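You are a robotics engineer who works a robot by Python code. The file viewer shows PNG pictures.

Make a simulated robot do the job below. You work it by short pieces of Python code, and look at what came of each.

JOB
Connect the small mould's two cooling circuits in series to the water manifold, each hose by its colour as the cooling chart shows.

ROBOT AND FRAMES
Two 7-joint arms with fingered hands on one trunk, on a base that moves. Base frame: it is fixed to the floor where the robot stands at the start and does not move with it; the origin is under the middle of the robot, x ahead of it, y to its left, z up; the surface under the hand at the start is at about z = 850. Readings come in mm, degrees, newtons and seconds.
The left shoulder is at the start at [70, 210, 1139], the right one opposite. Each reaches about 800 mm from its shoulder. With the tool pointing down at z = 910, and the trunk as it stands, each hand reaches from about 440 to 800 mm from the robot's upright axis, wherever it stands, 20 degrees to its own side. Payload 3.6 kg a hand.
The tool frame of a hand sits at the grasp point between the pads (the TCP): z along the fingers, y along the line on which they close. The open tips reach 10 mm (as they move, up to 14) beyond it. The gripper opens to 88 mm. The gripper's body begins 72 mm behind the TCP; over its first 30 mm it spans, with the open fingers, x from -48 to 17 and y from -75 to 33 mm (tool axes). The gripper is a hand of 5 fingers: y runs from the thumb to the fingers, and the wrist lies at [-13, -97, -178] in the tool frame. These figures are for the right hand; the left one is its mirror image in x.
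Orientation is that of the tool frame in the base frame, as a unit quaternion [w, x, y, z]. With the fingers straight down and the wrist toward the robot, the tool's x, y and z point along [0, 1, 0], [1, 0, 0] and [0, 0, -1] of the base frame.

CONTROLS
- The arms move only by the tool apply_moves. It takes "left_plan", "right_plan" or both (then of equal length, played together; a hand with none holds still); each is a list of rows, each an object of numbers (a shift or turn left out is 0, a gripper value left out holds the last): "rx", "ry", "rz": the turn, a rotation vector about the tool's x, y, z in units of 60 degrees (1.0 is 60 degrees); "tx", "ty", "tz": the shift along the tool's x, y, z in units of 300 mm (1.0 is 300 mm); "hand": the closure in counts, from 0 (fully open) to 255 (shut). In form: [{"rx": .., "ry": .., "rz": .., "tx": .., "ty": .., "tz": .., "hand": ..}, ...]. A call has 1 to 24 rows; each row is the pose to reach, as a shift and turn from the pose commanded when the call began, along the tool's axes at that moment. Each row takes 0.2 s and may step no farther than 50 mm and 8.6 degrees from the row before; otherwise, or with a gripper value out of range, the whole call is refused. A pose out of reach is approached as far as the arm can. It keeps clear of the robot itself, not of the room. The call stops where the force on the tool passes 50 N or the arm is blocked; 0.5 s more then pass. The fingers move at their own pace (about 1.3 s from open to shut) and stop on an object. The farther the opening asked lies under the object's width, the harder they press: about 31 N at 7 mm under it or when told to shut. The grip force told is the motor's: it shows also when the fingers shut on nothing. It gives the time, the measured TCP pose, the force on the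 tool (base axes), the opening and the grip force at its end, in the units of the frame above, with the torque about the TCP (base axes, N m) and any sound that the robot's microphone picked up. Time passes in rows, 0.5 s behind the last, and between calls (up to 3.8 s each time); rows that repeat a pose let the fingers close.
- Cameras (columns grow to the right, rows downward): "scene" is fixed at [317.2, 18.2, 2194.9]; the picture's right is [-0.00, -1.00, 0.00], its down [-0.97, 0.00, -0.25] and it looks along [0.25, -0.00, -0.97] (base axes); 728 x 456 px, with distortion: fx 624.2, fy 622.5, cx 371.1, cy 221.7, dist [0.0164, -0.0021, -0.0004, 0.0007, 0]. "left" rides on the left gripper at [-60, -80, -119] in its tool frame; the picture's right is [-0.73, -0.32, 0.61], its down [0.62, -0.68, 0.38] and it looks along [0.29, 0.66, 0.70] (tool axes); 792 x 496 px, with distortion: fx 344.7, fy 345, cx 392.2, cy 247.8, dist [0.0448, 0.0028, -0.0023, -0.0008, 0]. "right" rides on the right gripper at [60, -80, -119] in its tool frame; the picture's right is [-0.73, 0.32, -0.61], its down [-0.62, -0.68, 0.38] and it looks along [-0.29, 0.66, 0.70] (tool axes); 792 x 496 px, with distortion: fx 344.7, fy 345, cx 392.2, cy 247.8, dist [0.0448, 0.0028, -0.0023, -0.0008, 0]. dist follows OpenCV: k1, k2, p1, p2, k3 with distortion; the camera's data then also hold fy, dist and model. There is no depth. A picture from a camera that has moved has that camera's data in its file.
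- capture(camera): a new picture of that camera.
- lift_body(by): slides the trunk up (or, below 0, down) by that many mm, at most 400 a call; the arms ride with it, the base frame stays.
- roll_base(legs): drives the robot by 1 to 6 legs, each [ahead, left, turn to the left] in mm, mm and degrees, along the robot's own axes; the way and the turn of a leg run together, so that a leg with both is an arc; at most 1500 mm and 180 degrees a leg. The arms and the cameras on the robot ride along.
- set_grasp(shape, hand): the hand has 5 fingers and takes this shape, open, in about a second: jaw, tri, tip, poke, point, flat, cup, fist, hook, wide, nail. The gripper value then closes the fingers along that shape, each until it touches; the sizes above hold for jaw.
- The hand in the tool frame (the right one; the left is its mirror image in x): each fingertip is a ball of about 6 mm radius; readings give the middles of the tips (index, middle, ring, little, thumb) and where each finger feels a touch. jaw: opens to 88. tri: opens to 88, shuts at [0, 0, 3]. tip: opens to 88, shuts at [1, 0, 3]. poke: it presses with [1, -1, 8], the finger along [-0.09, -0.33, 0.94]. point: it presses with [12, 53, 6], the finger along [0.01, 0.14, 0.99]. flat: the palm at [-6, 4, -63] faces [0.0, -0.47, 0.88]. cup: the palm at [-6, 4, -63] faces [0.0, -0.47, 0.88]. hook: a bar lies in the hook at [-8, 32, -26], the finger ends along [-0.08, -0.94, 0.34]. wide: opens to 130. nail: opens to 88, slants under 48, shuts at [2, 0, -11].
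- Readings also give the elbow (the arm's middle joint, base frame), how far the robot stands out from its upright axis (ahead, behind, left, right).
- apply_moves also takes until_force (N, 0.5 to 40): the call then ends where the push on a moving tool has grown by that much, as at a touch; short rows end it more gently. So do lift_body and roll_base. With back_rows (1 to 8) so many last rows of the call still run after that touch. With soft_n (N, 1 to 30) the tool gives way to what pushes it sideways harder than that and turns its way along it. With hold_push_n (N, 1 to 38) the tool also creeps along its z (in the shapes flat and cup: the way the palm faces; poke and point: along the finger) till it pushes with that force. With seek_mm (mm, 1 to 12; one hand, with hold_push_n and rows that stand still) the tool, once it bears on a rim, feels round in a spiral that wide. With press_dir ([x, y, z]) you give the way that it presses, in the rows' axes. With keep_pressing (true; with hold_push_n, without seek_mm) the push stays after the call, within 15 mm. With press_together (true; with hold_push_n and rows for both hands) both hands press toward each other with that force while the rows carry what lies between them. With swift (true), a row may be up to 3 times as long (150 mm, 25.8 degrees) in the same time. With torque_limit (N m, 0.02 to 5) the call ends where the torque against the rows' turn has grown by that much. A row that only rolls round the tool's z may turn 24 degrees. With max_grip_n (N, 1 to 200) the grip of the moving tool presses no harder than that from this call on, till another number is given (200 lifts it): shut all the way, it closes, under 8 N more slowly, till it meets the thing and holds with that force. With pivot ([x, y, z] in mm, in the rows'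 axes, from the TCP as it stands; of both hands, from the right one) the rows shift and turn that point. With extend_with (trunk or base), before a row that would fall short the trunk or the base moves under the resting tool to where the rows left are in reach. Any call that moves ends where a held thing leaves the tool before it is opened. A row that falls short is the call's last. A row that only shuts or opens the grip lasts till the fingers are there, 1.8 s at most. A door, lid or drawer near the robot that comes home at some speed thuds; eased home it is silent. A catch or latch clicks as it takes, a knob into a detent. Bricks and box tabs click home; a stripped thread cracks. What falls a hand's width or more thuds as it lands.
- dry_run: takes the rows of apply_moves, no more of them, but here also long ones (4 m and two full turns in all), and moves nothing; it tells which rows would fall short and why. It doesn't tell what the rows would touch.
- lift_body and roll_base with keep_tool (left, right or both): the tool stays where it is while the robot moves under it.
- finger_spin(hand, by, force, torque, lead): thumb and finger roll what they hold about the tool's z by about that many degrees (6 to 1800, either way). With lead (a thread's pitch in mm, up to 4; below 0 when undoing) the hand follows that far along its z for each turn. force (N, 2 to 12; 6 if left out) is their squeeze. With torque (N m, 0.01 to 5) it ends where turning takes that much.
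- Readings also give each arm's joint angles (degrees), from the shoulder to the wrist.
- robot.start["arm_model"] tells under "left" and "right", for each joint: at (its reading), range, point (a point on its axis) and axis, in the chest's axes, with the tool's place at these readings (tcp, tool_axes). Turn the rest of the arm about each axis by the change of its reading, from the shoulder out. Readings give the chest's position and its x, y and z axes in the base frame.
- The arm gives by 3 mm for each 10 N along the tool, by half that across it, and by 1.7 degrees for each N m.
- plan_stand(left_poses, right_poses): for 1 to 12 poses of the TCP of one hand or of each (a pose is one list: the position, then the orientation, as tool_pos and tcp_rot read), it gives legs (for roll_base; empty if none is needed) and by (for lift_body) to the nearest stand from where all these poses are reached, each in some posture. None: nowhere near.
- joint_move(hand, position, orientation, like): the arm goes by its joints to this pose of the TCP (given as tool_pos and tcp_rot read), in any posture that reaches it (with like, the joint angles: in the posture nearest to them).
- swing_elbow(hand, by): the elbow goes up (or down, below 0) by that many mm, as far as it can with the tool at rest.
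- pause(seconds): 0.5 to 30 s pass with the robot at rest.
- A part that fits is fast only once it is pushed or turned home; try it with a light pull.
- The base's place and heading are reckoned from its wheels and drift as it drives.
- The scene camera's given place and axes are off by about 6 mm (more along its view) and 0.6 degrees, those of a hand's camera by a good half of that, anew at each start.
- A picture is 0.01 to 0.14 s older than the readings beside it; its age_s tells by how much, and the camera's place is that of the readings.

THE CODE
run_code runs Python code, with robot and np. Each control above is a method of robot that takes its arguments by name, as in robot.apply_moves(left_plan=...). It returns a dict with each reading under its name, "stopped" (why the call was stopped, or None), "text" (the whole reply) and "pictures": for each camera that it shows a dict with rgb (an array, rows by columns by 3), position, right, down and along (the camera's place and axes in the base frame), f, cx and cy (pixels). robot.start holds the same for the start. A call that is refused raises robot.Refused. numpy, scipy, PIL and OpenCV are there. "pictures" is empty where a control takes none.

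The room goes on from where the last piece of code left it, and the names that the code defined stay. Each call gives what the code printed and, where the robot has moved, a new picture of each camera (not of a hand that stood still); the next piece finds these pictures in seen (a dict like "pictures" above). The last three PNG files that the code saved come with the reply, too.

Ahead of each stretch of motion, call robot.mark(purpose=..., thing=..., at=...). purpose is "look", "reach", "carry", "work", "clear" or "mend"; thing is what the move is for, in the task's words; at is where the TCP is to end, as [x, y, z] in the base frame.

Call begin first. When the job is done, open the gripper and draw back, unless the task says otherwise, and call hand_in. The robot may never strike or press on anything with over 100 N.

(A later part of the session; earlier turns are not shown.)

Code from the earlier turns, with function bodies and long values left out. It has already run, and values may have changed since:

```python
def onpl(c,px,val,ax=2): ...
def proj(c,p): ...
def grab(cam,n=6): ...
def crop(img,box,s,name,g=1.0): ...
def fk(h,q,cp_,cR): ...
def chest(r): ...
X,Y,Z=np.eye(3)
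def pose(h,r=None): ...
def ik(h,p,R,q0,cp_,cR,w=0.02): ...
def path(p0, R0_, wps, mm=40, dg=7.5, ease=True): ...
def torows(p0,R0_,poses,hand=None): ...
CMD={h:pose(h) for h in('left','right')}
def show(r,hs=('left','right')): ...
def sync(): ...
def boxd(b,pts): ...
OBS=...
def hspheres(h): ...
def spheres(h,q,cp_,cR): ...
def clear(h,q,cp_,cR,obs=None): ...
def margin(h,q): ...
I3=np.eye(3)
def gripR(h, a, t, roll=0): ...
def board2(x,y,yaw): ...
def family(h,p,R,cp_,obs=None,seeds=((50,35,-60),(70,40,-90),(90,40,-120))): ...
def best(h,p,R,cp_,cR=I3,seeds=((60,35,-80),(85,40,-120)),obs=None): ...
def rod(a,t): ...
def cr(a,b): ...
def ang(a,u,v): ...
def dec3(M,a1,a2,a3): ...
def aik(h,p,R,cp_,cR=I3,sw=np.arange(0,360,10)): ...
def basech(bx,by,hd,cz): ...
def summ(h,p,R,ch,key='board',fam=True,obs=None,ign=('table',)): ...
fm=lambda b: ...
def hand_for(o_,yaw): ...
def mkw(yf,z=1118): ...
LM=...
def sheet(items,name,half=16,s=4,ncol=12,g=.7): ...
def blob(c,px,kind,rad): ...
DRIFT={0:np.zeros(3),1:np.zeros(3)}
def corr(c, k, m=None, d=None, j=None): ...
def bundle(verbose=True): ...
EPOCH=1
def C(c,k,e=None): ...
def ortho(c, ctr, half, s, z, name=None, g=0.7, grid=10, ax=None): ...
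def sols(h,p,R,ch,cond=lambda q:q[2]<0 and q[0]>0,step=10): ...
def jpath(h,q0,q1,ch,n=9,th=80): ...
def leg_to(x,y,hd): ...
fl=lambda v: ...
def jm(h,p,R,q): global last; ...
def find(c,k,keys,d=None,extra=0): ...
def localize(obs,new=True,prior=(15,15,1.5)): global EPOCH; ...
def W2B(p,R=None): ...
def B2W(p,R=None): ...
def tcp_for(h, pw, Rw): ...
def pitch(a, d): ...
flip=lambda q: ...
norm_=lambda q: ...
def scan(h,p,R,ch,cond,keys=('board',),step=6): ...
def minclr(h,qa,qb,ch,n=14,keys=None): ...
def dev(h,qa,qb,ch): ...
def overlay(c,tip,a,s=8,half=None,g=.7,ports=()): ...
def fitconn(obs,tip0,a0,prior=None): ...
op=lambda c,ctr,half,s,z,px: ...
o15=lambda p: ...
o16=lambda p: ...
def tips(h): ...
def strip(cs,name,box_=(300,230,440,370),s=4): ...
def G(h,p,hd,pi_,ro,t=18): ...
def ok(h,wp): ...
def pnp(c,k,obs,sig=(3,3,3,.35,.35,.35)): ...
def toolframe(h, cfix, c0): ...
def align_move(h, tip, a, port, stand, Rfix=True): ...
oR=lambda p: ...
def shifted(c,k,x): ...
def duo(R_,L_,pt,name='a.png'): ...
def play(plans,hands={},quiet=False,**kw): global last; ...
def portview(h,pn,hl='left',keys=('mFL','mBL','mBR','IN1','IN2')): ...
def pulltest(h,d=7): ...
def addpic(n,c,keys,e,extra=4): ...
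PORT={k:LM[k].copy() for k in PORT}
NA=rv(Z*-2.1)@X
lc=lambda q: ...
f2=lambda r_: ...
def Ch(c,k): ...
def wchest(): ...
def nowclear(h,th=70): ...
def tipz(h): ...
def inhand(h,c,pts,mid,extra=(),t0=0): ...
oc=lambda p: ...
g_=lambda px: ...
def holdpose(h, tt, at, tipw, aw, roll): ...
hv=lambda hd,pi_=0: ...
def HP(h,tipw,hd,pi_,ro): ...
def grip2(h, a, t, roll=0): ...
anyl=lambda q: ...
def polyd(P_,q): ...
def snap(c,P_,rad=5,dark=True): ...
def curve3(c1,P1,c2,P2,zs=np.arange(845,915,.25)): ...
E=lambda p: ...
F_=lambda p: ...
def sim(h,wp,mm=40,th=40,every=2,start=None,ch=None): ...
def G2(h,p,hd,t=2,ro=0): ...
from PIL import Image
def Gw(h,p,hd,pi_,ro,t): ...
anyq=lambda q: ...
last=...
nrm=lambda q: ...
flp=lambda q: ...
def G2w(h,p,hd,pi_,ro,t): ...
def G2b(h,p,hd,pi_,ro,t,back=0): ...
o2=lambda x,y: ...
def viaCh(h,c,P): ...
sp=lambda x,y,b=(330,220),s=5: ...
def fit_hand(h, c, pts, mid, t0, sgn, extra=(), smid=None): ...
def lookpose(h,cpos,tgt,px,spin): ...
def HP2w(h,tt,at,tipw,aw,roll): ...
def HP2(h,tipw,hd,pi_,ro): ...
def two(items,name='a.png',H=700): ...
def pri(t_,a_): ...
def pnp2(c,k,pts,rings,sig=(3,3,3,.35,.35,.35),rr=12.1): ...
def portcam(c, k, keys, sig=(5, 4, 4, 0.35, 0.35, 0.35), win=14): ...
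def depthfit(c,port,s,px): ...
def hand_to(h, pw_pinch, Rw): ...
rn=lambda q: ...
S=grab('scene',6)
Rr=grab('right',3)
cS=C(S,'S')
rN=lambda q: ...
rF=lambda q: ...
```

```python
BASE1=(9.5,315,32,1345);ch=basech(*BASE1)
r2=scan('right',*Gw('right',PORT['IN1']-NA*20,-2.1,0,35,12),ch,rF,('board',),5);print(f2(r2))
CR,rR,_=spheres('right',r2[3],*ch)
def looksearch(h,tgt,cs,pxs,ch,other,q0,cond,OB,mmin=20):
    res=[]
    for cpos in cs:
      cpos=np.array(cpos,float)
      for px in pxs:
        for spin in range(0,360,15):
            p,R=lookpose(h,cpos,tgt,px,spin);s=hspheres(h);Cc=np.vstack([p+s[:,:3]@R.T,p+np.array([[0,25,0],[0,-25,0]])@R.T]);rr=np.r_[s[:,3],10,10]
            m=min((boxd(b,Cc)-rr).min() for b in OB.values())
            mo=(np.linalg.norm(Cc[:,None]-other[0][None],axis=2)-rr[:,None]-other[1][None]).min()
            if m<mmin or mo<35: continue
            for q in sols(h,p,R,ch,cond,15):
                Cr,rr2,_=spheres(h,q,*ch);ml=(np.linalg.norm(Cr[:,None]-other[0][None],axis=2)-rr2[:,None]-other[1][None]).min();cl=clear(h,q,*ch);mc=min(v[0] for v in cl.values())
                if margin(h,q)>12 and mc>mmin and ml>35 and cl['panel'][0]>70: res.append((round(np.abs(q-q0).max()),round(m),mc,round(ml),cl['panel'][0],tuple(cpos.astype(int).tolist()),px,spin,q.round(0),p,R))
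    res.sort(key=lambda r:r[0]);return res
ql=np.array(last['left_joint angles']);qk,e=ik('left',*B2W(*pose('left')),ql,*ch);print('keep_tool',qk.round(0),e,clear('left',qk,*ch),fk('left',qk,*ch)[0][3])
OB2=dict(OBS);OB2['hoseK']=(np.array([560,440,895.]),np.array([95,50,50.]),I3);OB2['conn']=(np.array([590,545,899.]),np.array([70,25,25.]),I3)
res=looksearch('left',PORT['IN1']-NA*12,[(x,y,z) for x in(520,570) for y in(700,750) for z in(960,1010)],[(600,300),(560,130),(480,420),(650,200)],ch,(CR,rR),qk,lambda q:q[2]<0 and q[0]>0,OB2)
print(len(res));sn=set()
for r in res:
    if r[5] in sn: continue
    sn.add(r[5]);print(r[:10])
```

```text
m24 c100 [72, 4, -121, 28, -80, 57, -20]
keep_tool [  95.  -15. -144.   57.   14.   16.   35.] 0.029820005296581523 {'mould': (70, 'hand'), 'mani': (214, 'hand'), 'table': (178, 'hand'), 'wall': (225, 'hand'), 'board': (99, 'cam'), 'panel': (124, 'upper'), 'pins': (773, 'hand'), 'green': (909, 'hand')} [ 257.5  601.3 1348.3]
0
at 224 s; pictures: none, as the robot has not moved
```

```python
def looksearch(h,tgt,cs,pxs,ch,other,q0,cond,OB,mmin=20,pan=45,dbg=True):
    res=[];cnt=np.zeros(5,int)
    for cpos in cs:
      cpos=np.array(cpos,float)
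      for px in pxs:
        for spin in range(0,360,15):
            p,R=lookpose(h,cpos,tgt,px,spin);s=hspheres(h);Cc=np.vstack([p+s[:,:3]@R.T,p+np.array([[0,25,0],[0,-25,0]])@R.T]);rr=np.r_[s[:,3],10,10]
            m=min((boxd(b,Cc)-rr).min() for b in OB.values())
            mo=(np.linalg.norm(Cc[:,None]-other[0][None],axis=2)-rr[:,None]-other[1][None]).min()
            if m<mmin or mo<30: continue
            cnt[0]+=1
            for q in sols(h,p,R,ch,cond,15):
                cnt[1]+=1
                if margin(h,q)<=10: continue
                cnt[2]+=1
                Cr,rr2,_=spheres(h,q,*ch);ml=(np.linalg.norm(Cr[:,None]-other[0][None],axis=2)-rr2[:,None]-other[1][None]).min();cl=clear(h,q,*ch);mc=min(v[0] for v in cl.values())
                if mc>mmin and ml>30:
                    cnt[3]+=1
                    if cl['panel'][0]>pan: res.append((round(np.abs(q-q0).max()),round(m),mc,round(ml),cl['panel'][0],tuple(cpos.astype(int).tolist()),px,spin,q.round(0),p,R))
    if dbg: print(cnt)
    res.sort(key=lambda r:r[0]);return res
OB2['table']=(np.array([535,-130,830.]),np.array([260,745,20.]),I3)
for BASE1 in[(9.5,320,36,1330),(9.5,335,30,1320)]:
    ch=basech(*BASE1)
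    r2=scan('right',*Gw('right',PORT['IN1']-NA*20,-2.1,0,35,12),ch,rF,('board',),5);print(BASE1,f2(r2))
    CR,rR,_=spheres('right',r2[3],*ch)
    res=looksearch('left',PORT['IN1']-NA*12,[(x,y,z) for x in(470,530) for y in(680,740) for z in(970,1020)],[(600,300),(560,130),(480,420),(650,200)],ch,(CR,rR),qk,lambda q:q[2]<0 and q[0]>0,OB2)
    sn=set()
    for r in res:
        if r[5] in sn: continue
        sn.add(r[5]);print(r[:10])
```

```text
(9.5, 320, 36, 1330) m25 c117 [77, 16, -122, 47, -86, 56, -9]
[389 506 348 158   0]
(28, 48, 48, 50, 48, (470, 680, 1020), (560, 130), 165, array([  74.,   -2., -119.,   29.,   25.,   27.,   24.]), array([ 623.7,  663.5, 1003.6]))
(53, 25, 48, 84, 70, (470, 740, 1020), (480, 420), 180, array([  75.,   -7., -132.,   21.,   -9.,   69.,   -7.]), array([520.2, 607.3, 956.4]))
(58, 38, 29, 30, 50, (470, 680, 970), (560, 130), 165, array([  71.,   -3., -134.,   30.,   66.,   42.,  -24.]), array([ 616.6,  640. , 1002.9]))
(76, 83, 46, 51, 46, (470, 740, 970), (560, 130), 165, array([ 58.,  -1., -68.,  18., -20.,  63., -25.]), array([ 580.8,  646.3, 1025.9]))
(9.5, 335, 30, 1320) m24 c104 [78, 9, -123, 42, -82, 57, -13]
[ 389 1510 1070  342    0]
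(37, 40, 43, 32, 52, (470, 680, 1020), (600, 300), 105, array([  70.,    2., -113.,   22.,   23.,   53.,   39.]), array([ 614.3,  622.7, 1012.7]))
(56, 25, 39, 85, 63, (530, 740, 1020), (480, 420), 195, array([  74.,   -1., -118.,   27.,  -35.,   63.,  -21.]), array([550.6, 613.2, 932.4]))
(116, 56, 27, 77, 50, (470, 680, 970), (560, 130), 135, array([ 47.,  -0., -28.,  34., -75.,  37.,  51.]), array([625.1, 670.7, 966.5]))
(118, 28, 25, 133, 48, (470, 740, 1020), (480, 420), 255, array([ 27.,   6., -26.,  69.,  39., -56., 137.]), array([536.9, 650.3, 912.2]))
(136, 73, 37, 75, 48, (470, 740, 970), (560, 130), 135, array([ 49.,  -2.,  -8.,  27., -84.,  62.,  18.]), array([ 608.9,  679.7, 1005.1]))
at 224 s; pictures: none, as the robot has not moved
```

```python
BASE1=(9.5,330,31,1320);ch1=basech(*BASE1)
r2=scan('right',*Gw('right',PORT['IN1']-NA*20,-2.1,0,35,12),ch1,rF,('board',),5);print(f2(r2))
CR,rR,_=spheres('right',r2[3],*ch1)
res=looksearch('left',PORT['IN1']-NA*12,[(x,y,z) for x in(520,560) for y in(730,770) for z in(1020,1060)],[(480,420),(600,400),(620,300)],ch1,(CR,rR),qk,lambda q:q[2]<-90 and q[0]>0,OB2,pan=40)
sn=set()
for r in res:
    if r[5] in sn: continue
    sn.add(r[5]);print(r[:10])
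```

```text
m24 c104 [78, 9, -123, 42, -83, 57, -13]
[483 615 460 150   0]
(49, 30, 67, 61, 71, (520, 730, 1060), (480, 420), 195, array([  83.,   -4., -135.,   32.,  -21.,   65.,   -7.]), array([541.4, 610.2, 963.2]))
(52, 60, 43, 103, 43, (520, 770, 1060), (480, 420), 195, array([  80.,    3., -119.,   33.,  -38.,   67.,  -18.]), array([533.9, 647.1, 965.8]))
(57, 20, 37, 88, 42, (520, 730, 1020), (480, 420), 210, array([  78.,    3., -123.,   42.,  -37.,   46.,  -22.]), array([550. , 612.1, 923.3]))
(64, 45, 45, 113, 47, (520, 770, 1020), (480, 420), 195, array([  70.,    3., -101.,   26.,  -50.,   67.,  -27.]), array([539.8, 640.6, 936.2]))
(70, 52, 51, 83, 61, (560, 730, 1060), (480, 420), 225, array([  78.,   -1., -121.,   33.,  -50.,   53.,  -35.]), array([567.8, 633.9, 938.1]))
(90, 82, 51, 126, 53, (560, 770, 1060), (480, 420), 225, array([  71.,    2., -101.,   24.,  -61.,   58.,  -55.]), array([568.5, 669. , 942.2]))
at 224 s; pictures: none, as the robot has not moved
```

```python
VL=(res[0][9],res[0][10]);VLq=res[0][8]
wl=W2B(VL[0]+[0,-15,82],VL[1])
sim('left',[wl],th=90,mm=30)
q=np.array(last['left_joint angles'])
for pp,RR in path(*CMD['left'],[wl],mm=30): q,e=ik('left',pp,RR,q,*chest(last))
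qr=np.array(last['right_joint angles']);pr=B2W(*CMD['right'])
for t in np.linspace(0,1,7):
    ch=basech(9.5,230+100*t,-8+39*t,1401);q,e=ik('left',*B2W(*wl),q,*ch);qr,e2=ik('right',*pr,qr,*ch)
    print(round(t,2),q.round(0),round(e),{k:v for k,v in clear('left',q,*ch).items() if v[0]<100},fk('left',q,*ch)[0][3].round(0),'| R',qr.round(0),round(e2))
```

```text
[  95.   59. -141.   94.    9.    1.    7.] 0 {'mould': (75, 'hand')}
[ 100.   62. -146.   91.  -11.   15.   14.] 0 {}
[ 102.   66. -146.   87.  -23.   29.    9.] 0 {}
[ 104.   68. -146.   82.  -30.   41.    0.] 0 {}
[ 105.   69. -146.   79.  -35.   49.   -7.] 0 {}
0.0 [ 104.   68. -146.   79.  -35.   49.   -7.] 0 {'panel': (93, 'fore')} [ 278.  687. 1410.] | R [ 52.  67. -58. 106.  72. -75. 143.] 0
0.17 [ 100.   56. -142.   76.  -32.   48.   -6.] 0 {'panel': (90, 'upper')} [ 278.  696. 1410.] | R [ 48.  81. -59. 109.  77. -67. 142.] 0
0.33 [  96.   45. -139.   72.  -30.   48.   -4.] 0 {'panel': (78, 'upper')} [ 275.  701. 1405.] | R [ 45.  94. -63. 110.  84. -57. 139.] 0
0.5 [  93.   33. -136.   67.  -29.   50.   -3.] 0 {'panel': (68, 'upper')} [ 269.  702. 1397.] | R [ 45. 106. -71. 110.  91. -48. 133.] 0
0.67 [  91.   22. -133.   59.  -28.   53.   -2.] 0 {'panel': (61, 'upper')} [ 261.  698. 1385.] | R [ 47. 116. -81. 109. 100. -41. 124.] 0
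0.83 [  88.   10. -131.   50.  -28.   57.   -2.] 0 {'panel': (60, 'upper')} [ 251.  687. 1370.] | R [ 53. 124. -92. 106. 108. -38. 113.] 0
1.0 [  83.   -3. -130.   36.  -27.   63.   -3.] 0 {'panel': (68, 'upper')} [ 240.  666. 1348.] | R [  60.  131. -102.  101.  114.  -39.  103.] 0
at 224 s; pictures: none, as the robot has not moved
```

```python
wr=W2B(*Gw('right',(672,-72,1000),83,0,0,7))
sim('right',[wr],th=70,mm=30,every=3)
qr=np.array(last['right_joint angles'])
for pp,RR in path(*CMD['right'],[wr],mm=30): qr,e=ik('right',pp,RR,qr,*chest(last))
for t in np.linspace(0,1,7):
    ch=basech(9.5,230+100*t,-8+39*t,1401);qr,e2=ik('right',*B2W(*wr),qr,*ch);print(round(t,2),qr.round(0),round(e2),fk('right',qr,*ch)[0][3].round(0))
for z,cz in((920,1320),(857,1320)):
    qr,e2=ik('right',*Gw('right',(674,-65,z),83,0,0,7),qr,*basech(9.5,330,31,cz));print(qr.round(0),round(e2))
print(ok('left',[wl]),ok('right',[wr]))
```

```text
[ 52.  66. -59. 106.  70. -75. 140.] 0 {}
[ 55.  58. -63.  98.  62. -72. 121.] 0 {}
[ 57.  51. -68.  88.  55. -65. 101.] 0 {}
[ 59.  43. -72.  77.  52. -57.  80.] 0 {}
[ 62.  34. -76.  62.  54. -46.  56.] 0 {}
[ 63.  24. -78.  44.  62. -36.  28.] 0 {}
0.0 [ 63.  23. -77.  42.  63. -36.  25.] 0 [ 298. -117. 1274.]
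0.17 [ 60.  37. -76.  52.  62. -35.  31.] 0 [ 301. -132. 1277.]
0.33 [ 56.  49. -75.  59.  63. -33.  33.] 0 [ 305. -136. 1286.]
0.5 [ 52.  61. -75.  64.  67. -30.  34.] 0 [ 311. -132. 1301.]
0.67 [ 47.  71. -75.  67.  73. -24.  33.] 0 [ 320. -119. 1322.]
0.83 [ 40.  81. -77.  67.  86. -17.  27.] 0 [ 335.  -98. 1347.]
1.0 [ 29.  88. -78.  66. 125.  -9.  -2.] 0 [ 356.  -64. 1371.]
[ 31.  88. -78.  67. 116.  -9.   6.] 0
[ 14.  76. -60.  53. 130. -10. -15.] 0
True True
at 224 s; pictures: scene
```

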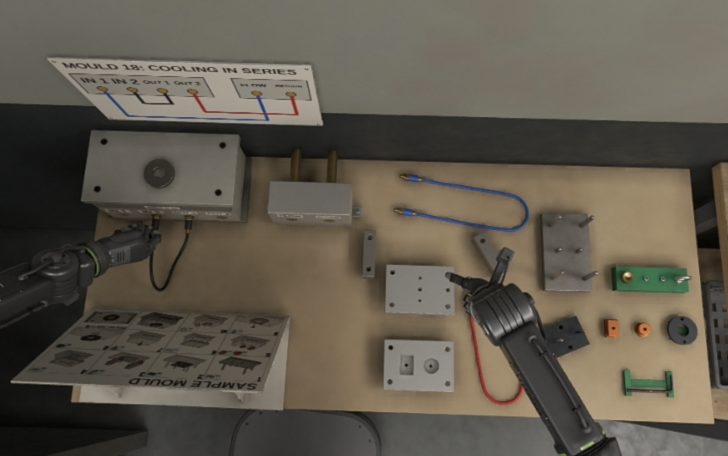

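```python
for b in[(9.5,330,31,1320),(9.5,330,31,1360),(9.5,345,28,1340),(9.5,330,36,1350)]:
    ch=basech(*b);print(b)
    for ro in(35,45):
        r=scan('right',*Gw('right',PORT['IN1']-NA*20,-2.1,0,ro,12),ch,lambda q:rN(q) and q[6]>0,('board',),4);print('  normal',ro,f2(r))
ch=ch1
for q in sols('right',*Gw('right',(674,-65,857),83,0,0,7),ch,lambda q:q[2]<0,10):
    if margin('right',q)>12: print(q.round(0),round(margin('right',q)),fk('right',q,*ch)[0][3].round(0))
```

```text
(9.5, 330, 31, 1320)
  normal 35 m8 c66 [62, 12, -77, 42, 57, -73, 163]
  normal 45 m10 c45 [53, 17, -61, 53, 48, -70, 162]
(9.5, 330, 31, 1360)
  normal 35 m15 c84 [60, 5, -78, 26, 58, -65, 157]
  normal 45 m15 c64 [52, 13, -60, 42, 46, -63, 157]
(9.5, 345, 28, 1340)
  normal 35 m13 c72 [62, 7, -79, 34, 58, -68, 159]
  normal 45 m14 c53 [54, 14, -64, 46, 49, -66, 158]
(9.5, 330, 36, 1350)
  normal 35 m9 c77 [55, 18, -68, 45, 49, -72, 163]
  normal 45 m12 c51 [45, 21, -50, 54, 41, -69, 160]
[  62.   75. -131.   53. -128.  -10.  -93.] 16 [ 397.  -23. 1257.]
[  62.   75. -131.   53.   52.   10.   87.] 16 [ 397.  -23. 1257.]
[  46.   77. -106.   53.   18.    7.  112.] 41 [ 383.  -33. 1249.]
[ 26.  77. -78.  53. -27.   8. 148.] 24 [ 370.  -41. 1238.]
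[ 10.  75. -52.  53. 123. -11. -11.] 41 [ 357.  -47. 1225.]
[ -1.  72. -33.  53. 106. -15.  -2.] 51 [ 345.  -49. 1211.]
[ -7.  68. -19.  53.  94. -20.   1.] 51 [ 334.  -49. 1196.]
[ -9.  64.  -8.  53.  86. -24.   1.] 51 [ 325.  -46. 1180.]
at 224 s; pictures: none, as the robot has not moved
```

```python
robot.mark(purpose='reach',thing='blue hose, near coupling',at=fl(wr[0]))
pr_=path(*CMD['right'],[wr],mm=30);n=len(pr_);pl_=path(*CMD['left'],[wl],mm=14,dg=4);print(n,len(pl_))
play({'right':pr_,'left':pl_},{'right':165},quiet=True);show(last);nowclear('left',110);nowclear('right')
```

```text
16 16
t 228.4 stopped: None base [5.3, 230.4, -7.9] chest [12.8, 229.4, 1400.4]
  left [534.3, 597.2, 1043.1] F [0.8, -1.0, 0.2] T [0.01, 0.0, 0.0] w 33.7 g 0.0 q [97.9, 73.0, -134.7, 80.3, -43.7, 52.0, -2.8] el [256.6, 694.8, 1396.0]
  right [671.5, -71.0, 1004.7] F [-0.6, -0.4, 0.2] T [0.02, 0.01, 0.01] w 31.9 g 0.1 q [62.9, 25.9, -78.5, 47.3, 60.5, -36.3, 30.0] el [290.2, -129.9, 1271.2]
  | left joints allow a turn about the tool's z of: [110.0, -210.0]
  | right joints allow a turn about the tool's z of: [50.0, -10.0]
  clearance {'board': (104, 'hand'), 'panel': (76, 'fore')}
  clearance {}
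at 228 s; pictures: scene, right, left
```

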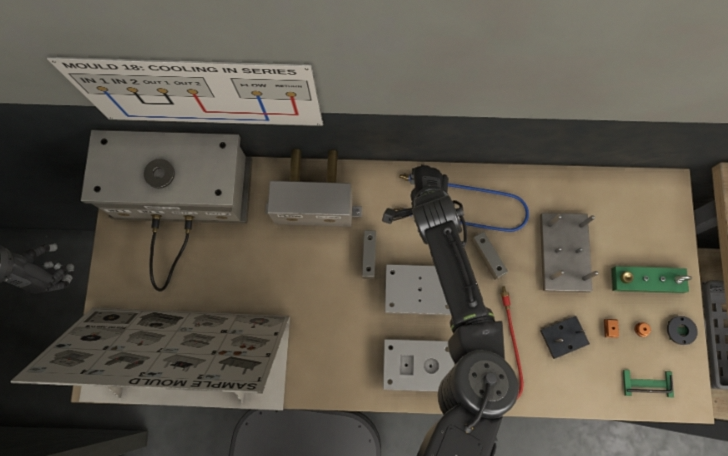

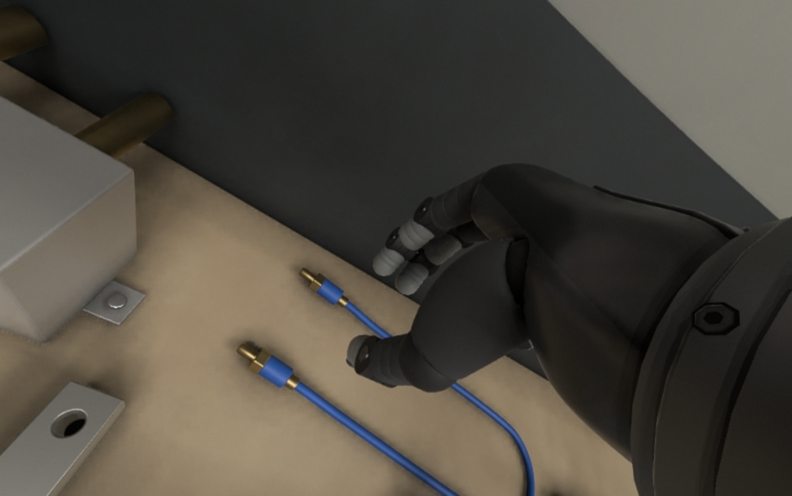

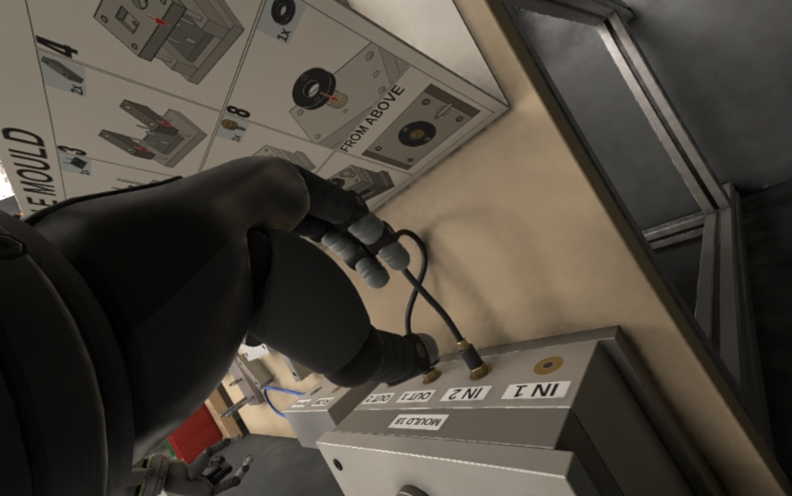

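```python
R1=grab('right',4);c1=C(R1,'R')
robot.mark(purpose='reach',thing='blue hose, near coupling (stand for IN 1)',at=fl(wr[0]))
last=robot.roll_base(legs=[leg_to(5.3,285,11)],keep_tool='both');show(last);nowclear('left',110)
if not last['stopped'] and clear('left',np.array(last['left_joint angles']),*wchest())['panel'][0]>45:
    last=robot.roll_base(legs=[leg_to(5.3,338,30)],keep_tool='both');show(last);nowclear('left',110)
sync()
```

```text
t 231.8 stopped: None base [10.0, 280.0, 11.9] chest [12.7, 281.3, 1404.3]
  left [532.5, 601.7, 1043.2] F [-0.6, 0.9, -0.2] T [0.02, 0.0, 0.0] w 33.7 g 0.0 q [89.9, 38.5, -126.4, 70.6, -40.9, 50.5, 3.8] el [251.4, 720.3, 1385.8]
  right [673.4, -67.4, 1004.0] F [-1.2, -0.6, 0.6] T [-0.01, 0.01, -0.02] w 31.9 g 0.0 q [52.2, 61.5, -75.5, 65.7, 65.9, -29.2, 35.3] el [307.2, -133.0, 1302.7]
  clearance {'board': (103, 'hand'), 'panel': (50, 'upper')}
t 235.3 stopped: None base [4.6, 344.0, 29.8] chest [9.4, 338.5, 1403.8]
  left [530.6, 603.5, 1043.8] F [-0.5, -0.3, -0.6] T [0.01, 0.03, -0.01] w 33.7 g 0.0 q [82.2, 3.4, -118.9, 45.0, -41.7, 60.2, 4.2] el [226.6, 700.6, 1351.7]
  right [674.8, -65.4, 1003.4] F [-0.3, -0.1, -0.5] T [0.05, 0.02, 0.0] w 31.9 g 0.1 q [25.1, 86.4, -70.4, 63.9, 122.9, -11.0, -4.0] el [345.8, -57.1, 1367.3]
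  clearance {'board': (102, 'hand'), 'panel': (40, 'upper')}
at 235 s; pictures: scene, right, left
```

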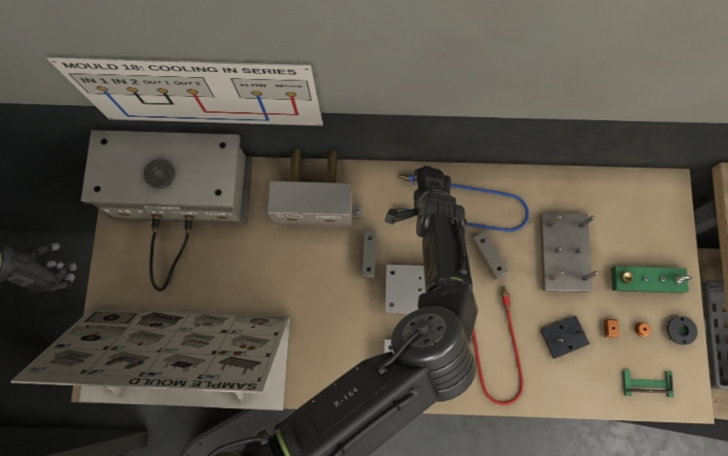

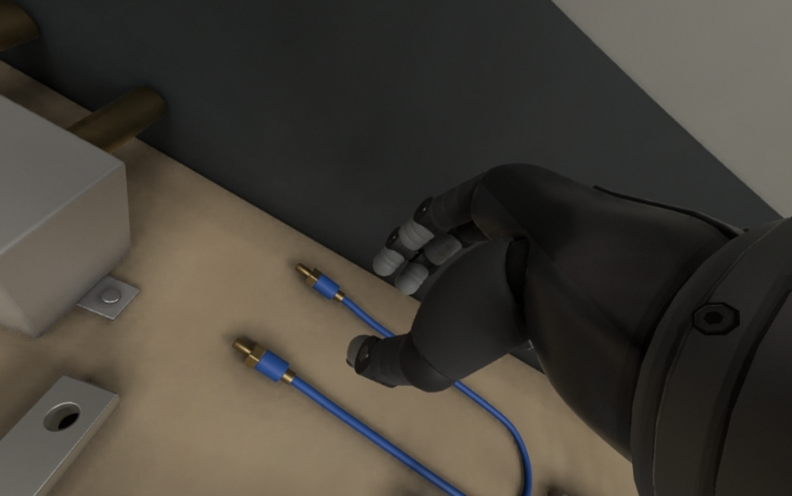

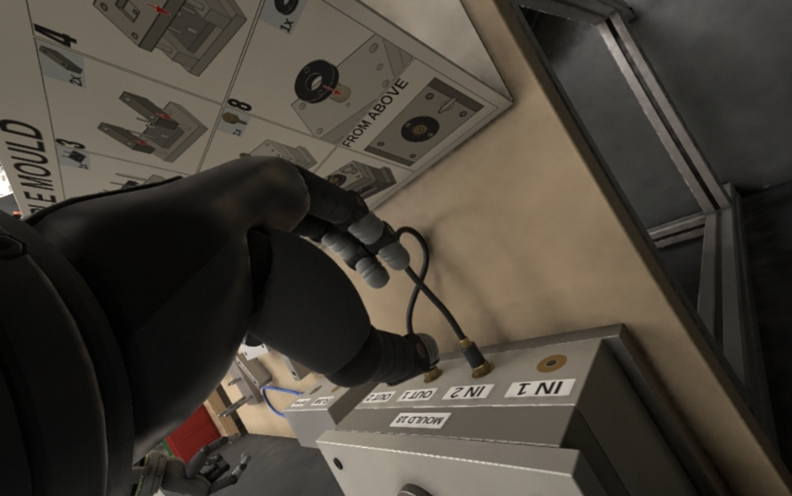

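```python
R2=grab('right',4)
robot.mark(purpose='reach',thing='blue hose, near coupling',at=fl(CMD['right'][0]-Z*62))
last=robot.lift_body(by=-62);sync();show(last);nowclear('left',70)
R3=grab('right',5);L=grab('left',4);S=grab('scene',4)
print({k:np.round(v,0).tolist() for k,v in LM.items()})
c3=C(R3,'R');print({k:proj(c3,LM[k]).round(0).tolist() for k in('sp1','sp2')},{k:proj(C(R2,'R'),LM[k]).round(0).tolist() for k in('sp1','sp2')})
```

```text
t 236.8 stopped: None base [4.6, 343.9, 29.8] chest [8.6, 339.4, 1341.9]
  left [531.0, 603.1, 981.6] F [0.4, 0.2, 0.1] T [-0.02, -0.02, 0.01] w 33.7 g 0.1 q [82.3, 3.5, -118.6, 45.2, -42.0, 60.3, 4.4] el [223.1, 703.4, 1286.8]
  right [675.0, -64.3, 943.4] F [0.9, -0.2, 0.4] T [0.02, -0.02, -0.02] w 31.9 g 0.1 q [27.0, 86.5, -72.4, 63.9, 123.6, -11.1, -4.5] el [345.1, -61.0, 1304.3]
  clearance {'panel': (38, 'upper')}
{'mFR': [676.0, 319.0, 1002.0], 'mBR': [777.0, 315.0, 1003.0], 'mFL': [685.0, 559.0, 1003.0], 'mBL': [785.0, 555.0, 1003.0], 'sp1': [609.0, 19.0, 885.0], 'IN1': [660.0, 545.0, 898.0], 'IN2': [657.0, 475.0, 899.0], 'OUT1': [655.0, 405.0, 899.0], 'OUT2': [652.0, 335.0, 899.0], 'FLOW': [646.0, 185.0, 899.0], 'RET': [644.0, 105.0, 899.0], 'sp2': [541.0, 22.0, 884.0], 'p1': [533.0, -28.0, 893.0], 'p2': [529.0, -145.0, 890.0], 'p3': [464.0, -26.0, 893.0], 'p4': [460.0, -143.0, 892.0], 'c1': [377.0, -23.0, 887.0], 'c2': [374.0, -140.0, 872.0], 'c3': [309.0, -21.0, 872.0], 'c4': [305.0, -138.0, 872.0], 'q1': [602.0, -223.0, 882.0], 'q2': [541.0, -255.0, 881.0]}
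{'sp1': [52.0, 428.0], 'sp2': [-319.0, 823.0]} {'sp1': [77.0, 439.0], 'sp2': [-127.0, 676.0]}
at 237 s; pictures: scene, right, left
```

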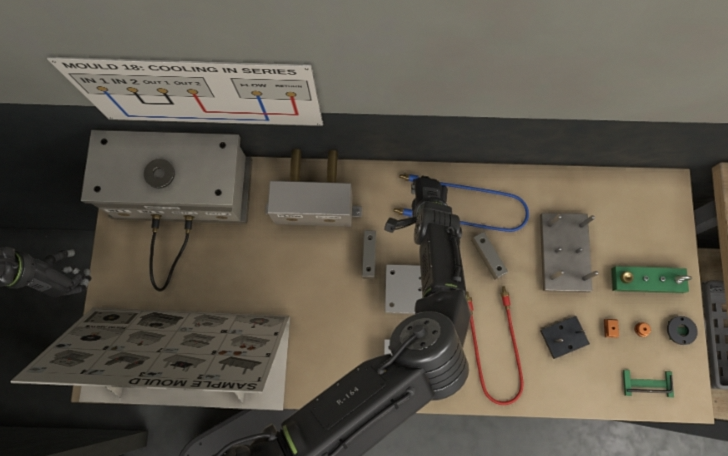

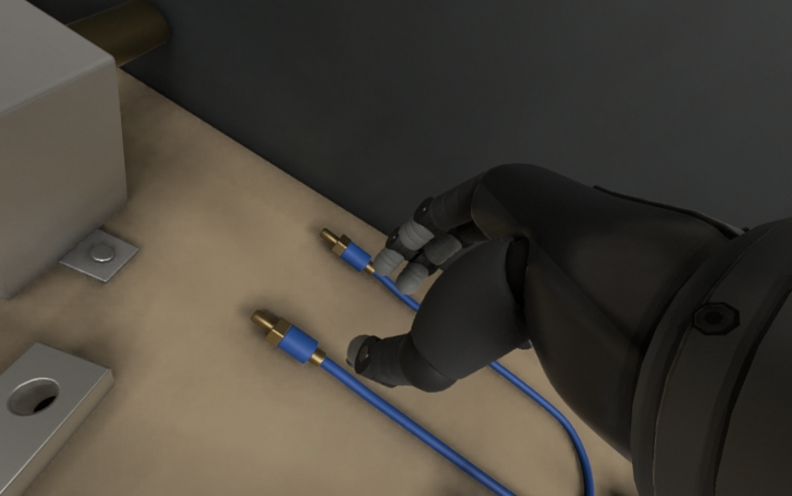

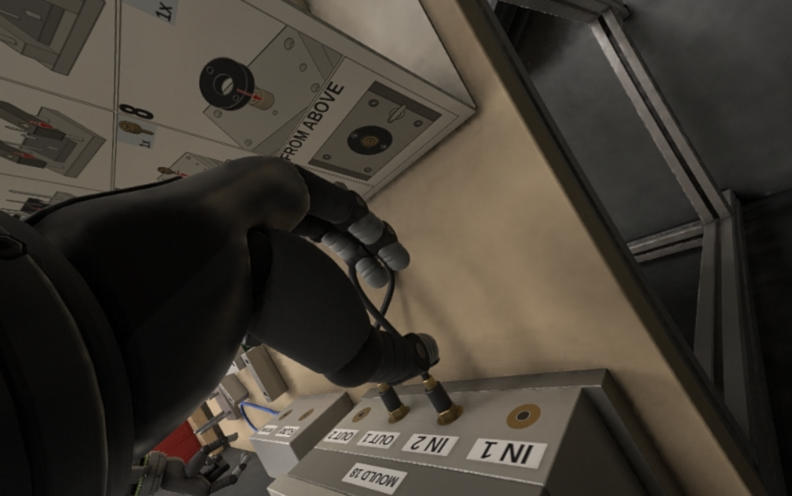

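```python
ob=[('IN1',L,'L',np.array([523.,416.])),('OUT2',L,'L',np.array([361.,415.])),('FLOW',L,'L',np.array([305.5,414.])),('RET',L,'L',np.array([283.,414.])),('sp1',R3,'R',np.array([34.,398.])),('sp1',R2,'R',np.array([62.,416.]))]
localize(ob)
r_,=two([(R3,(235,290,345,390),.7)],H=700)
```

```text
drift [-2.39, -6.3, -0.52] {'IN1': 4.6, 'OUT2': 3.4, 'FLOW': 2.5, 'RET': 3.8, 'sp1': 1.8}
at 237 s; pictures: a.png
```

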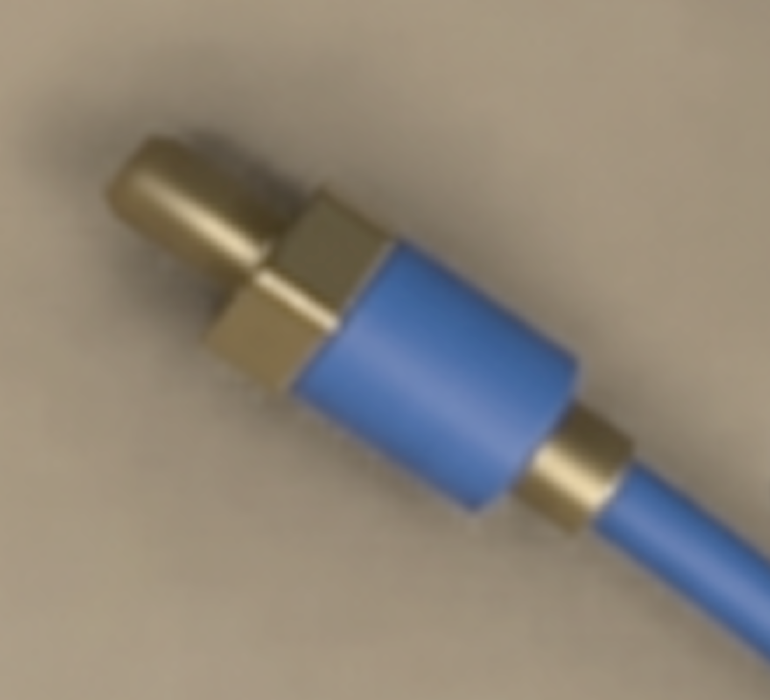

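```python
def flatfit(c,pts,z=857.7,hd0=0):
    t0=onpl(c,pts[0][1],z)+hv(hd0)*pts[0][0]
    return fitconn([(c,s,np.array(px),.4) for s,px in pts],t0,hv(hd0),lambda t_,a_:np.array([(t_[2]-a_[2]*28-z)/.7,a_[2]/.03]))
pts=[(0,r_(128,162)),(14,r_(263,262)),(22,r_(346,316)),(42,r_(529,439)),(50,r_(605,491))]
tip,a=flatfit(Ch(R3,'R'),pts,hd0=83);tipC,aC=flatfit(C(R3,'R'),pts,hd0=83)
Image.fromarray(overlay(Ch(R3,'R'),tip,a)).save('a.png')
pc=tip-a*32;hd=np.degrees(np.arctan2(a[1],a[0]));print(pc,hd)
def Gb(h,p,hd,pi_,ro,t,back=0):
    p,R=Gw(h,p,hd,pi_,ro,t);return W2B(p-R[:,2]*back,R)
gp=Gb('right',[pc[0],pc[1],857.2],hd,0,0,6)
car=[Gb('right',pc+[0,5,60],hd,5,0,6),Gb('right',(560,30,1020),100,20,5,6),Gb('right',(480,220,1110),90,25,15,6),Gb('right',(530,440,1060),60,15,30,6),Gb('right',(575,535,960),15,0,35,10),Gb('right',PORT['IN1']-NA*62,-2.1,0,35,12),Gb('right',PORT['IN1']-NA*18,-2.1,0,35,12)]
sim('right',[gp]+car,th=45,mm=40,every=2);print(ok('right',[gp]+car))
```

```text
tip [678.2 -32.8 858. ] heading 80.2 pitch 1.4 res [-0.7  0.9  0.8 -1.  -1.1 -1.3  1.   1.   0.1  0.5 -0.5  0.8]
tip [677.3 -32.1 858. ] heading 80.4 pitch 1.8 res [-1.   0.7  0.8 -1.1 -1.  -1.3  1.2  1.1  0.3  0.6 -0.8  1. ]
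[672.8 -64.4 857.2] 80.21426588605648
[ 28.  83. -74.  61. 121. -10.  -2.] 0 {}
[ 25.  74. -71.  51. 123.  -9.  -5.] 0 {}
[ 20.  88. -67.  69. 143. -10. -19.] 0 {}
[ 39.  99. -87.  85. 163. -15. -40.] 0 {}
[ 42. 107. -87.  98. 162. -20. -40.] 0 {}
[ 23. 113. -68. 114. 159. -10. -25.] 0 {}
[  5. 121. -51. 127. 163.  -0. -15.] 0 {}
[-14. 131. -31. 135. 163.   9.   4.] 0 {}
[-35. 146. -10. 131. 163.  15.  32.] 6 {}
[-41. 146.  -4. 125. 163.  12.  39.] 21 {}
[-48. 146.   3. 119. 163.   8.  45.] 36 {}
[-54. 146.  10. 112. 163.   3.  51.] 50 {}
[-59. 146.  14. 107. 163.   0.  57.] 61 {}
[-65. 146.  34. 107.  77. -36. 153.] 14 {}
[-65. 146.  33. 107.  78. -34. 159.] 36 {}
[-65. 146.  33. 106.  80. -32. 164.] 58 {}
[-65. 146.  32. 105.  83. -31. 168.] 80 {}
[-65. 146.  32. 105.  86. -30. 171.] 103 {}
[-65. 146.  31. 103.  93. -28. 171.] 125 {}
[-65. 146.  29. 102.  98. -26. 171.] 148 {}
[-65. 146.  27. 101. 104. -23. 171.] 172 {}
[-65. 146.  26.  99. 106. -23. 171.] 185 {}
[-65. 146.  26.  98. 105. -22. 171.] 188 {}
True
at 237 s; pictures: scene, a.png
```

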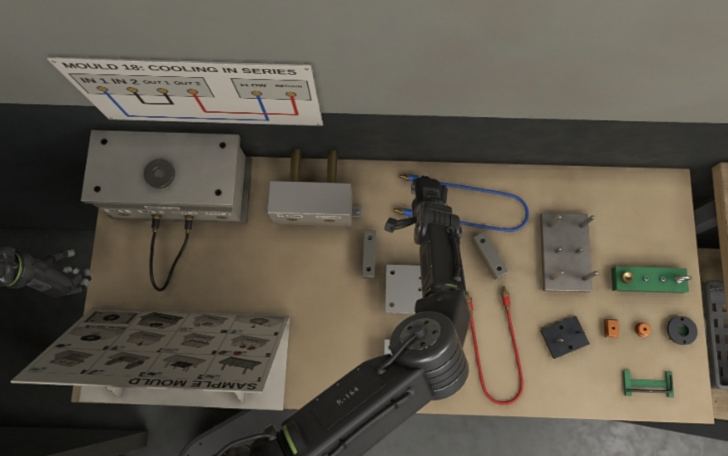

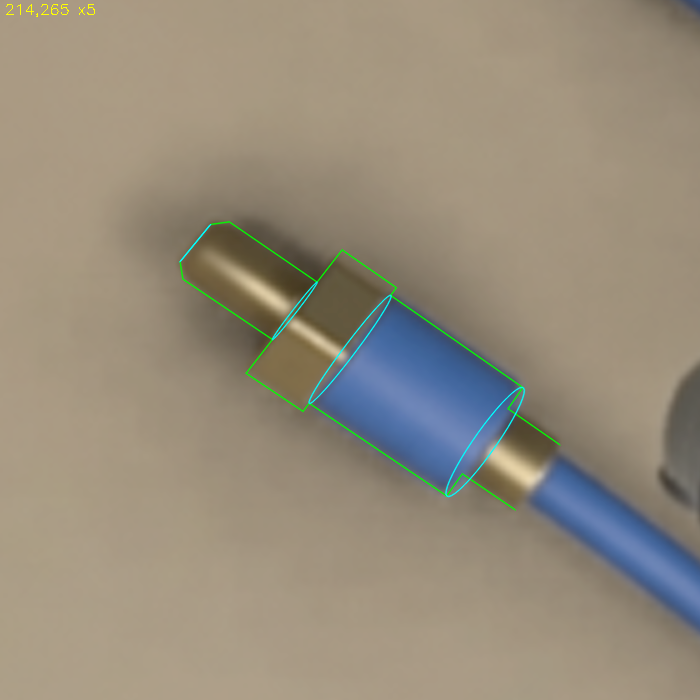

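```python
car=[Gb('right',pc+[0,5,60],hd,5,0,6),Gb('right',(590,30,1010),75,15,0,6),Gb('right',(530,200,1080),55,18,8,6),Gb('right',(550,400,1050),30,12,22,6),Gb('right',(580,525,965),10,0,35,10),Gb('right',PORT['IN1']-NA*62,-2.1,0,35,12),Gb('right',PORT['IN1']-NA*18,-2.1,0,35,12)]
sim('right',[gp]+car,th=45,mm=40,every=2)
print(robot.dry_run(right_plan=torows(*CMD['right'],[gp]+car))['text'])
```

```text
[ 28.  83. -74.  61. 121. -10.  -2.] 0 {}
[ 25.  74. -71.  51. 123.  -9.  -5.] 0 {}
[ 26.  88. -74.  72. 105.  -6.  22.] 0 {}
[  59.  100. -102.   95.   39.  -11.   92.] 0 {}
[  67.  107. -104.  113.   33.  -25.  102.] 0 {}
[  71.  106. -101.  127.   32.  -44.  114.] 0 {}
[ 74.  98. -98. 137.  35. -64. 127.] 0 {}
[ 76.  80. -96. 133.  42. -78. 141.] 0 {}
[  90.   62. -109.  123.   52.  -80.  157.] 0 {}
[  87.   47. -107.  109.   62.  -79.  165.] 0 {}
[  80.   35. -103.   90.   68.  -74.  169.] 0 {}
[  73.   22. -100.   68.   72.  -69.  171.] 0 {}
[ 63.   9. -86.  40.  62. -68. 165.] 0 {'mould': (27, 'cam')}
every row is in reach
right fingertips at the last pose, as now bent (base frame): [[646.0, 539.0, 884.0], [631.0, 541.0, 883.0], [608.0, 538.0, 935.0], [598.0, 537.0, 939.0], [640.0, 575.0, 910.0]]
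at 237 s; pictures: scene
```

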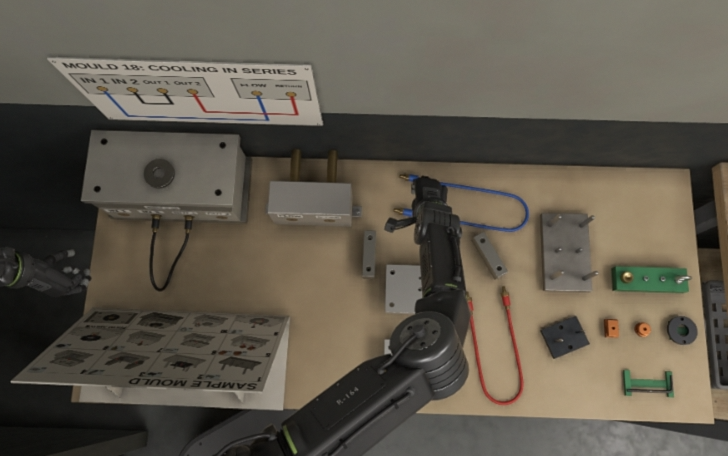

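```python
bx,by,bh=last['robot x, y, heading'];b=B2W(np.array([bx,by,0.]));print(b,bh+DRIFT[EPOCH][2])
for cz in(1342,1370):
  ch=basech(b[0],b[1],bh+DRIFT[EPOCH][2],cz)
  for ro in(35,45):
    for hd_,t_,so in((-2,12,18),(-8,12,18),(4,12,18),(-2,0,18),(-2,25,18),(-2,12,60),(-8,12,60)):
        r=scan('right',*Gw('right',PORT['IN1']-NA*so,hd_,0,ro,t_),ch,lambda q:rN(q) and q[6]>0,('board',),4);print(cz,ro,(hd_,t_,so),f2(r))
```

```text
[  5.3 337.5   0. ] 29.28339690435539
1342 35 (-2, 12, 18) m15 c76 [64, 5, -84, 29, 64, -66, 157]
1342 35 (-8, 12, 18) m11 c67 [60, 3, -68, 26, 49, -70, 160]
1342 35 (4, 12, 18) m19 c101 [73, 4, -124, 30, 102, -55, 153]
1342 35 (-2, 0, 18) ---
1342 35 (-2, 25, 18) m6 c22 [48, 2, -43, 42, 13, -75, 166]
1342 35 (-2, 12, 60) m5 c53 [55, 12, -69, 50, 45, -76, 167]
1342 35 (-8, 12, 60) m2 c42 [52, 9, -61, 49, 39, -79, 170]
1342 45 (-2, 12, 18) m14 c58 [55, 13, -66, 43, 52, -64, 158]
1342 45 (-8, 12, 18) m10 c44 [51, 11, -55, 44, 41, -68, 162]
1342 45 (4, 12, 18) m19 c77 [61, 15, -81, 42, 66, -58, 153]
1342 45 (-2, 0, 18) m14 c79 [64, 4, -84, 16, 86, -61, 131]
1342 45 (-2, 25, 18) m4 c11 [43, 8, -43, 52, 18, -69, 168]
1342 45 (-2, 12, 60) m8 c29 [46, 16, -56, 59, 39, -72, 164]
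1342 45 (-8, 12, 60) m4 c15 [43, 13, -49, 60, 32, -75, 168]
1370 35 (-2, 12, 18) ---
1370 35 (-8, 12, 18) ---
1370 35 (4, 12, 18) ---
1370 35 (-2, 0, 18) ---
1370 35 (-2, 25, 18) m9 c35 [48, -2, -37, 30, 7, -67, 163]
1370 35 (-2, 12, 60) m9 c61 [52, 8, -65, 42, 41, -72, 163]
1370 35 (-8, 12, 60) m5 c50 [50, 5, -57, 41, 34, -75, 167]
1370 45 (-2, 12, 18) m19 c74 [54, 9, -65, 33, 52, -59, 153]
1370 45 (-8, 12, 18) m15 c57 [51, 6, -50, 33, 37, -63, 157]
1370 45 (4, 12, 18) m24 c113 [69, 8, -120, 31, 105, -44, 148]
1370 45 (-2, 0, 18) ---
1370 45 (-2, 25, 18) m5 c24 [43, 6, -43, 44, 17, -63, 167]
1370 45 (-2, 12, 60) m10 c46 [46, 13, -57, 53, 39, -67, 162]
1370 45 (-8, 12, 60) m7 c24 [42, 10, -46, 53, 29, -71, 165]
at 237 s; pictures: none, as the robot has not moved
```

```python
ch=wchest();hov=Gb('right',[pc[0],pc[1],857.2],hd,0,0,6,75)
q0=np.array(last['right_joint angles'])
cand=[q for q in sols('right',*B2W(*hov),ch,lambda q:q[2]<0 and q[4]<0 and q[6]<0,3) if margin('right',q)>8]
for q in cand: print(q.round(0),round(margin('right',q)),minclr('right',q0,q,ch,40))
q1=max(cand,key=lambda q:margin('right',q));jpath('right',q0,q1,ch,13,70)
```

```text
[  69.   84. -120.   64.  -70.    7. -164.] 8 (86, 'wall', 'hand', np.float64(0.18))
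[  53.   85. -101.   64.  -76.    9. -160.] 12 (84, 'wall', 'hand', np.float64(0.21))
[  35.   85.  -81.   64.  -80.   10. -158.] 14 (82, 'wall', 'hand', np.float64(0.23))
[  19.   85.  -62.   64.  -84.   12. -157.] 15 (80, 'wall', 'hand', np.float64(0.23))
[   6.   84.  -47.   64.  -87.   14. -157.] 15 (77, 'wall', 'hand', np.float64(0.31))
[  -2.   82.  -36.   64.  -90.   15. -157.] 15 (75, 'wall', 'hand', np.float64(0.26))
[  -8.   81.  -28.   64.  -92.   17. -157.] 15 (72, 'wall', 'hand', np.float64(0.28))
[ -12.   80.  -21.   64.  -94.   19. -157.] 15 (69, 'wall', 'hand', np.float64(0.31))
[ -15.   78.  -16.   64.  -96.   20. -157.] 15 (66, 'wall', 'hand', np.float64(0.33))
[ -16.   77.  -12.   64.  -98.   22. -158.] 14 (64, 'wall', 'hand', np.float64(0.31))
[ -17.   75.   -8.   64. -100.   24. -159.] 13 (61, 'wall', 'hand', np.float64(0.31))
[ -18.   74.   -5.   64. -102.   25. -159.] 13 (58, 'wall', 'hand', np.float64(0.33))
[ -18.   72.   -2.   64. -104.   27. -160.] 12 (55, 'wall', 'hand', np.float64(0.33))
   [670. -78. 944.] [ 345.  -67. 1304.] {}
   [ 675. -101.  944.] [ 346.  -67. 1302.] {}
   [ 686. -120.  951.] [ 346.  -67. 1301.] {}
   [ 703. -130.  965.] [ 345.  -67. 1299.] {}
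   [ 721. -129.  982.] [ 345.  -66. 1297.] {}
   [ 737. -117.  997.] [ 345.  -66. 1295.] {}
   [ 746.  -96. 1006.] [ 344.  -66. 1293.] {}
   [ 747.  -71. 1008.] [ 343.  -67. 1292.] {}
   [ 738.  -49. 1000.] [ 342.  -67. 1290.] {}
   [723. -35. 985.] [ 341.  -67. 1288.] {}
   [705. -34. 966.] [ 340.  -68. 1287.] {}
   [687. -47. 947.] [ 339.  -68. 1285.] {}
   [673. -73. 935.] [ 338.  -69. 1283.] {}
at 237 s; pictures: none, as the robot has not moved
```

```python
for back in(60,40,20,0):
    hv_=Gb('right',[pc[0],pc[1],857.2],hd,0,0,6,back);print(back)
    for q in sols('right',*B2W(*hv_),ch,lambda q:q[2]<-15 and q[4]<0 and q[6]<0,4):
        print('   ',q.round(0),round(margin('right',q)))
```

```text
60
    [  53.   83. -103.   62.  -68.    7. -167.] 5
    [  37.   83.  -84.   62.  -76.    9. -162.] 10
    [  22.   82.  -66.   62.  -82.   11. -160.] 12
    [  10.   81.  -51.   62.  -86.   13. -159.] 13
    [   1.   80.  -39.   62.  -90.   15. -158.] 14
    [  -4.   78.  -30.   62.  -93.   17. -159.] 13
    [  -8.   76.  -22.   62.  -96.   19. -159.] 13
    [ -11.   74.  -16.   62.  -99.   21. -160.] 12
40
    [  78.   75. -145.   58. -123.   -6.  -97.] 2
    [  73.   76. -137.   58. -141.   -4.  -82.] 10
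    [  30.   79.  -77.   58.  -72.    9. -168.] 4
    [  21.   79.  -65.   58.  -79.   10. -165.] 7
    [  13.   78.  -53.   58.  -84.   12. -163.] 9
    [   6.   76.  -44.   58.  -88.   14. -162.] 10
    [   2.   75.  -35.   58.  -91.   16. -162.] 10
    [  -2.   73.  -28.   58.  -94.   18. -163.] 9
    [  -5.   72.  -22.   58.  -97.   20. -163.] 9
    [  -7.   70.  -17.   58. -100.   22. -164.] 8
20
    [  72.   70. -146.   53. -109.  -10. -104.] 1
    [  69.   72. -139.   53. -118.   -8. -100.] 8
    [  64.   73. -132.   53. -129.   -6.  -91.] 15
    [  60.   74. -123.   53. -147.   -5.  -78.] 17
    [  20.   75.  -64.   53.  -73.   10. -172.] 0
    [  15.   74.  -55.   53.  -79.   12. -170.] 2
    [  10.   73.  -46.   53.  -84.   14. -168.] 4
    [   6.   71.  -39.   53.  -88.   16. -168.] 4
    [   3.   70.  -33.   53.  -91.   17. -168.] 4
    [   0.   69.  -27.   53.  -95.   19. -168.] 4
    [  -1.   67.  -21.   53.  -98.   21. -169.] 3
    [  -3.   65.  -17.   53. -101.   23. -169.] 3
0
    [  66.   66. -146.   48. -104.  -13. -104.] 1
    [  63.   67. -140.   48. -110.  -11. -101.] 7
    [  60.   68. -134.   48. -118.  -10.  -97.] 13
    [  57.   69. -127.   48. -127.   -8.  -92.] 20
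    [  53.   70. -120.   48. -139.   -7.  -83.] 25
    [  49.   71. -112.   48. -155.   -6.  -71.] 9
at 237 s; pictures: none, as the robot has not moved
```

```python
hov=Gb('right',[pc[0],pc[1],857.2],hd,0,0,6,30)
cand=[q for q in sols('right',*B2W(*hov),ch,lambda q:q[2]<-110 and q[4]<0 and q[6]<0 and q[5]<0,1)]
q1=max(cand,key=lambda q:margin('right',q));print(q1.round(0));jpath('right',q0,q1,ch,13,70)
def sim2(h,wp,q,start,mm=30,th=45,every=2,ch=None):
    ch=ch or chest(last);wc=B2W(*ch)
    for i,(pp,RR) in enumerate(path(*start,wp,mm=mm)):
        q,e=ik(h,pp,RR,q,*ch)
        if i%every==0 or e>1: print(q.round(0),round(e),{k:v for k,v in clear(h,q,*wc).items() if v[0]<th and k!='table'})
    return q
q=sim2('right',[gp],q1,hov,mm=10);print();q=sim2('right',car,q,gp)
```

```text
[  66.   75. -130.   56. -143.   -5.  -80.]
   [670. -78. 944.] [ 345.  -67. 1304.] {}
   [ 661. -108.  930.] [ 348.  -65. 1300.] {}
   [ 661. -136.  926.] [ 350.  -63. 1296.] {}
   [ 671. -156.  931.] [ 353.  -60. 1292.] {}
   [ 686. -163.  941.] [ 356.  -57. 1289.] {}
   [ 705. -158.  951.] [ 359.  -54. 1287.] {'table': (67, 'hand')}
   [ 720. -140.  957.] [ 362.  -51. 1285.] {'table': (63, 'hand')}
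   [ 729. -115.  957.] [ 366.  -47. 1283.] {'table': (61, 'hand')}
   [729. -88. 949.] [ 370.  -44. 1282.] {'table': (59, 'hand')}
   [720. -66. 935.] [ 374.  -40. 1282.] {'table': (58, 'hand')}
   [705. -54. 918.] [ 378.  -36. 1282.] {'table': (57, 'hand')}
   [688. -55. 901.] [ 382.  -33. 1283.] {'table': (56, 'hand')}
   [674. -68. 890.] [ 386.  -29. 1284.] {'table': (54, 'hand')}
[  64.   75. -128.   55. -143.   -5.  -81.] 0 {}
[  57.   72. -123.   51. -140.   -6.  -83.] 0 {}
[  53.   70. -120.   48. -138.   -7.  -84.] 0 {}

[  58.   73. -123.   52. -140.   -7.  -82.] 0 {}
[  89.   82. -146.   66. -156.   -5.  -68.] 0 {}
[ 100.   98. -139.   85. -116.   13. -121.] 0 {}
[ 104.  110. -132.  101. -126.   24. -115.] 0 {}
[ 108.  115. -131.  114. -136.   37. -102.] 0 {}
[ 113.  114. -133.  125. -142.   51.  -87.] 0 {}
[ 117.  108. -136.  134. -145.   63.  -71.] 0 {}
[ 118.   94. -139.  137. -143.   72.  -50.] 0 {}
[ 112.   74. -136.  132. -135.   73.  -30.] 0 {}
[ 107.   59. -130.  125. -126.   72.  -18.] 0 {}
[ 102.   47. -125.  115. -116.   72.  -12.] 0 {}
[  96.   38. -121.  102. -110.   68.   -9.] 0 {}
[  89.   30. -117.   87. -103.   65.   -8.] 0 {}
[  81.   21. -114.   70.  -98.   62.   -8.] 0 {}
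[  73.   11. -113.   50.  -98.   59.   -4.] 0 {'mould': (36, 'cam')}
[  70.    4. -109.   27.  -92.   60.  -22.] 0 {'mould': (12, 'hand')}
at 237 s; pictures: none, as the robot has not moved
```

```python
robot.mark(purpose='reach',thing='blue hose, near coupling',at=fl(gp[0]))
jm('right',hov[0],hov[1],q1);tips('right')
R4=grab('right',5);Image.fromarray(overlay(Ch(R4,'R'),tip,a)).save('a.png')
```

```text
t 242.2 stopped: None base [4.6, 343.9, 29.8] chest [8.4, 339.6, 1343.1]
  right [677.7, -56.4, 890.3] F [0.7, 0.4, 1.3] T [0.0, -0.03, 0.0] w 31.9 g 0.1 q [66.8, 75.4, -131.3, 55.9, -138.1, -5.0, -85.0] el [387.6, -16.3, 1285.7]
  tips [6.5, 22.7, 4.6] [-7.1, 20.4, 3.8] [-0.2, -22.3, 2.1] touch None w 31.9 g 0.1
at 242 s; pictures: scene, right, a.png
```

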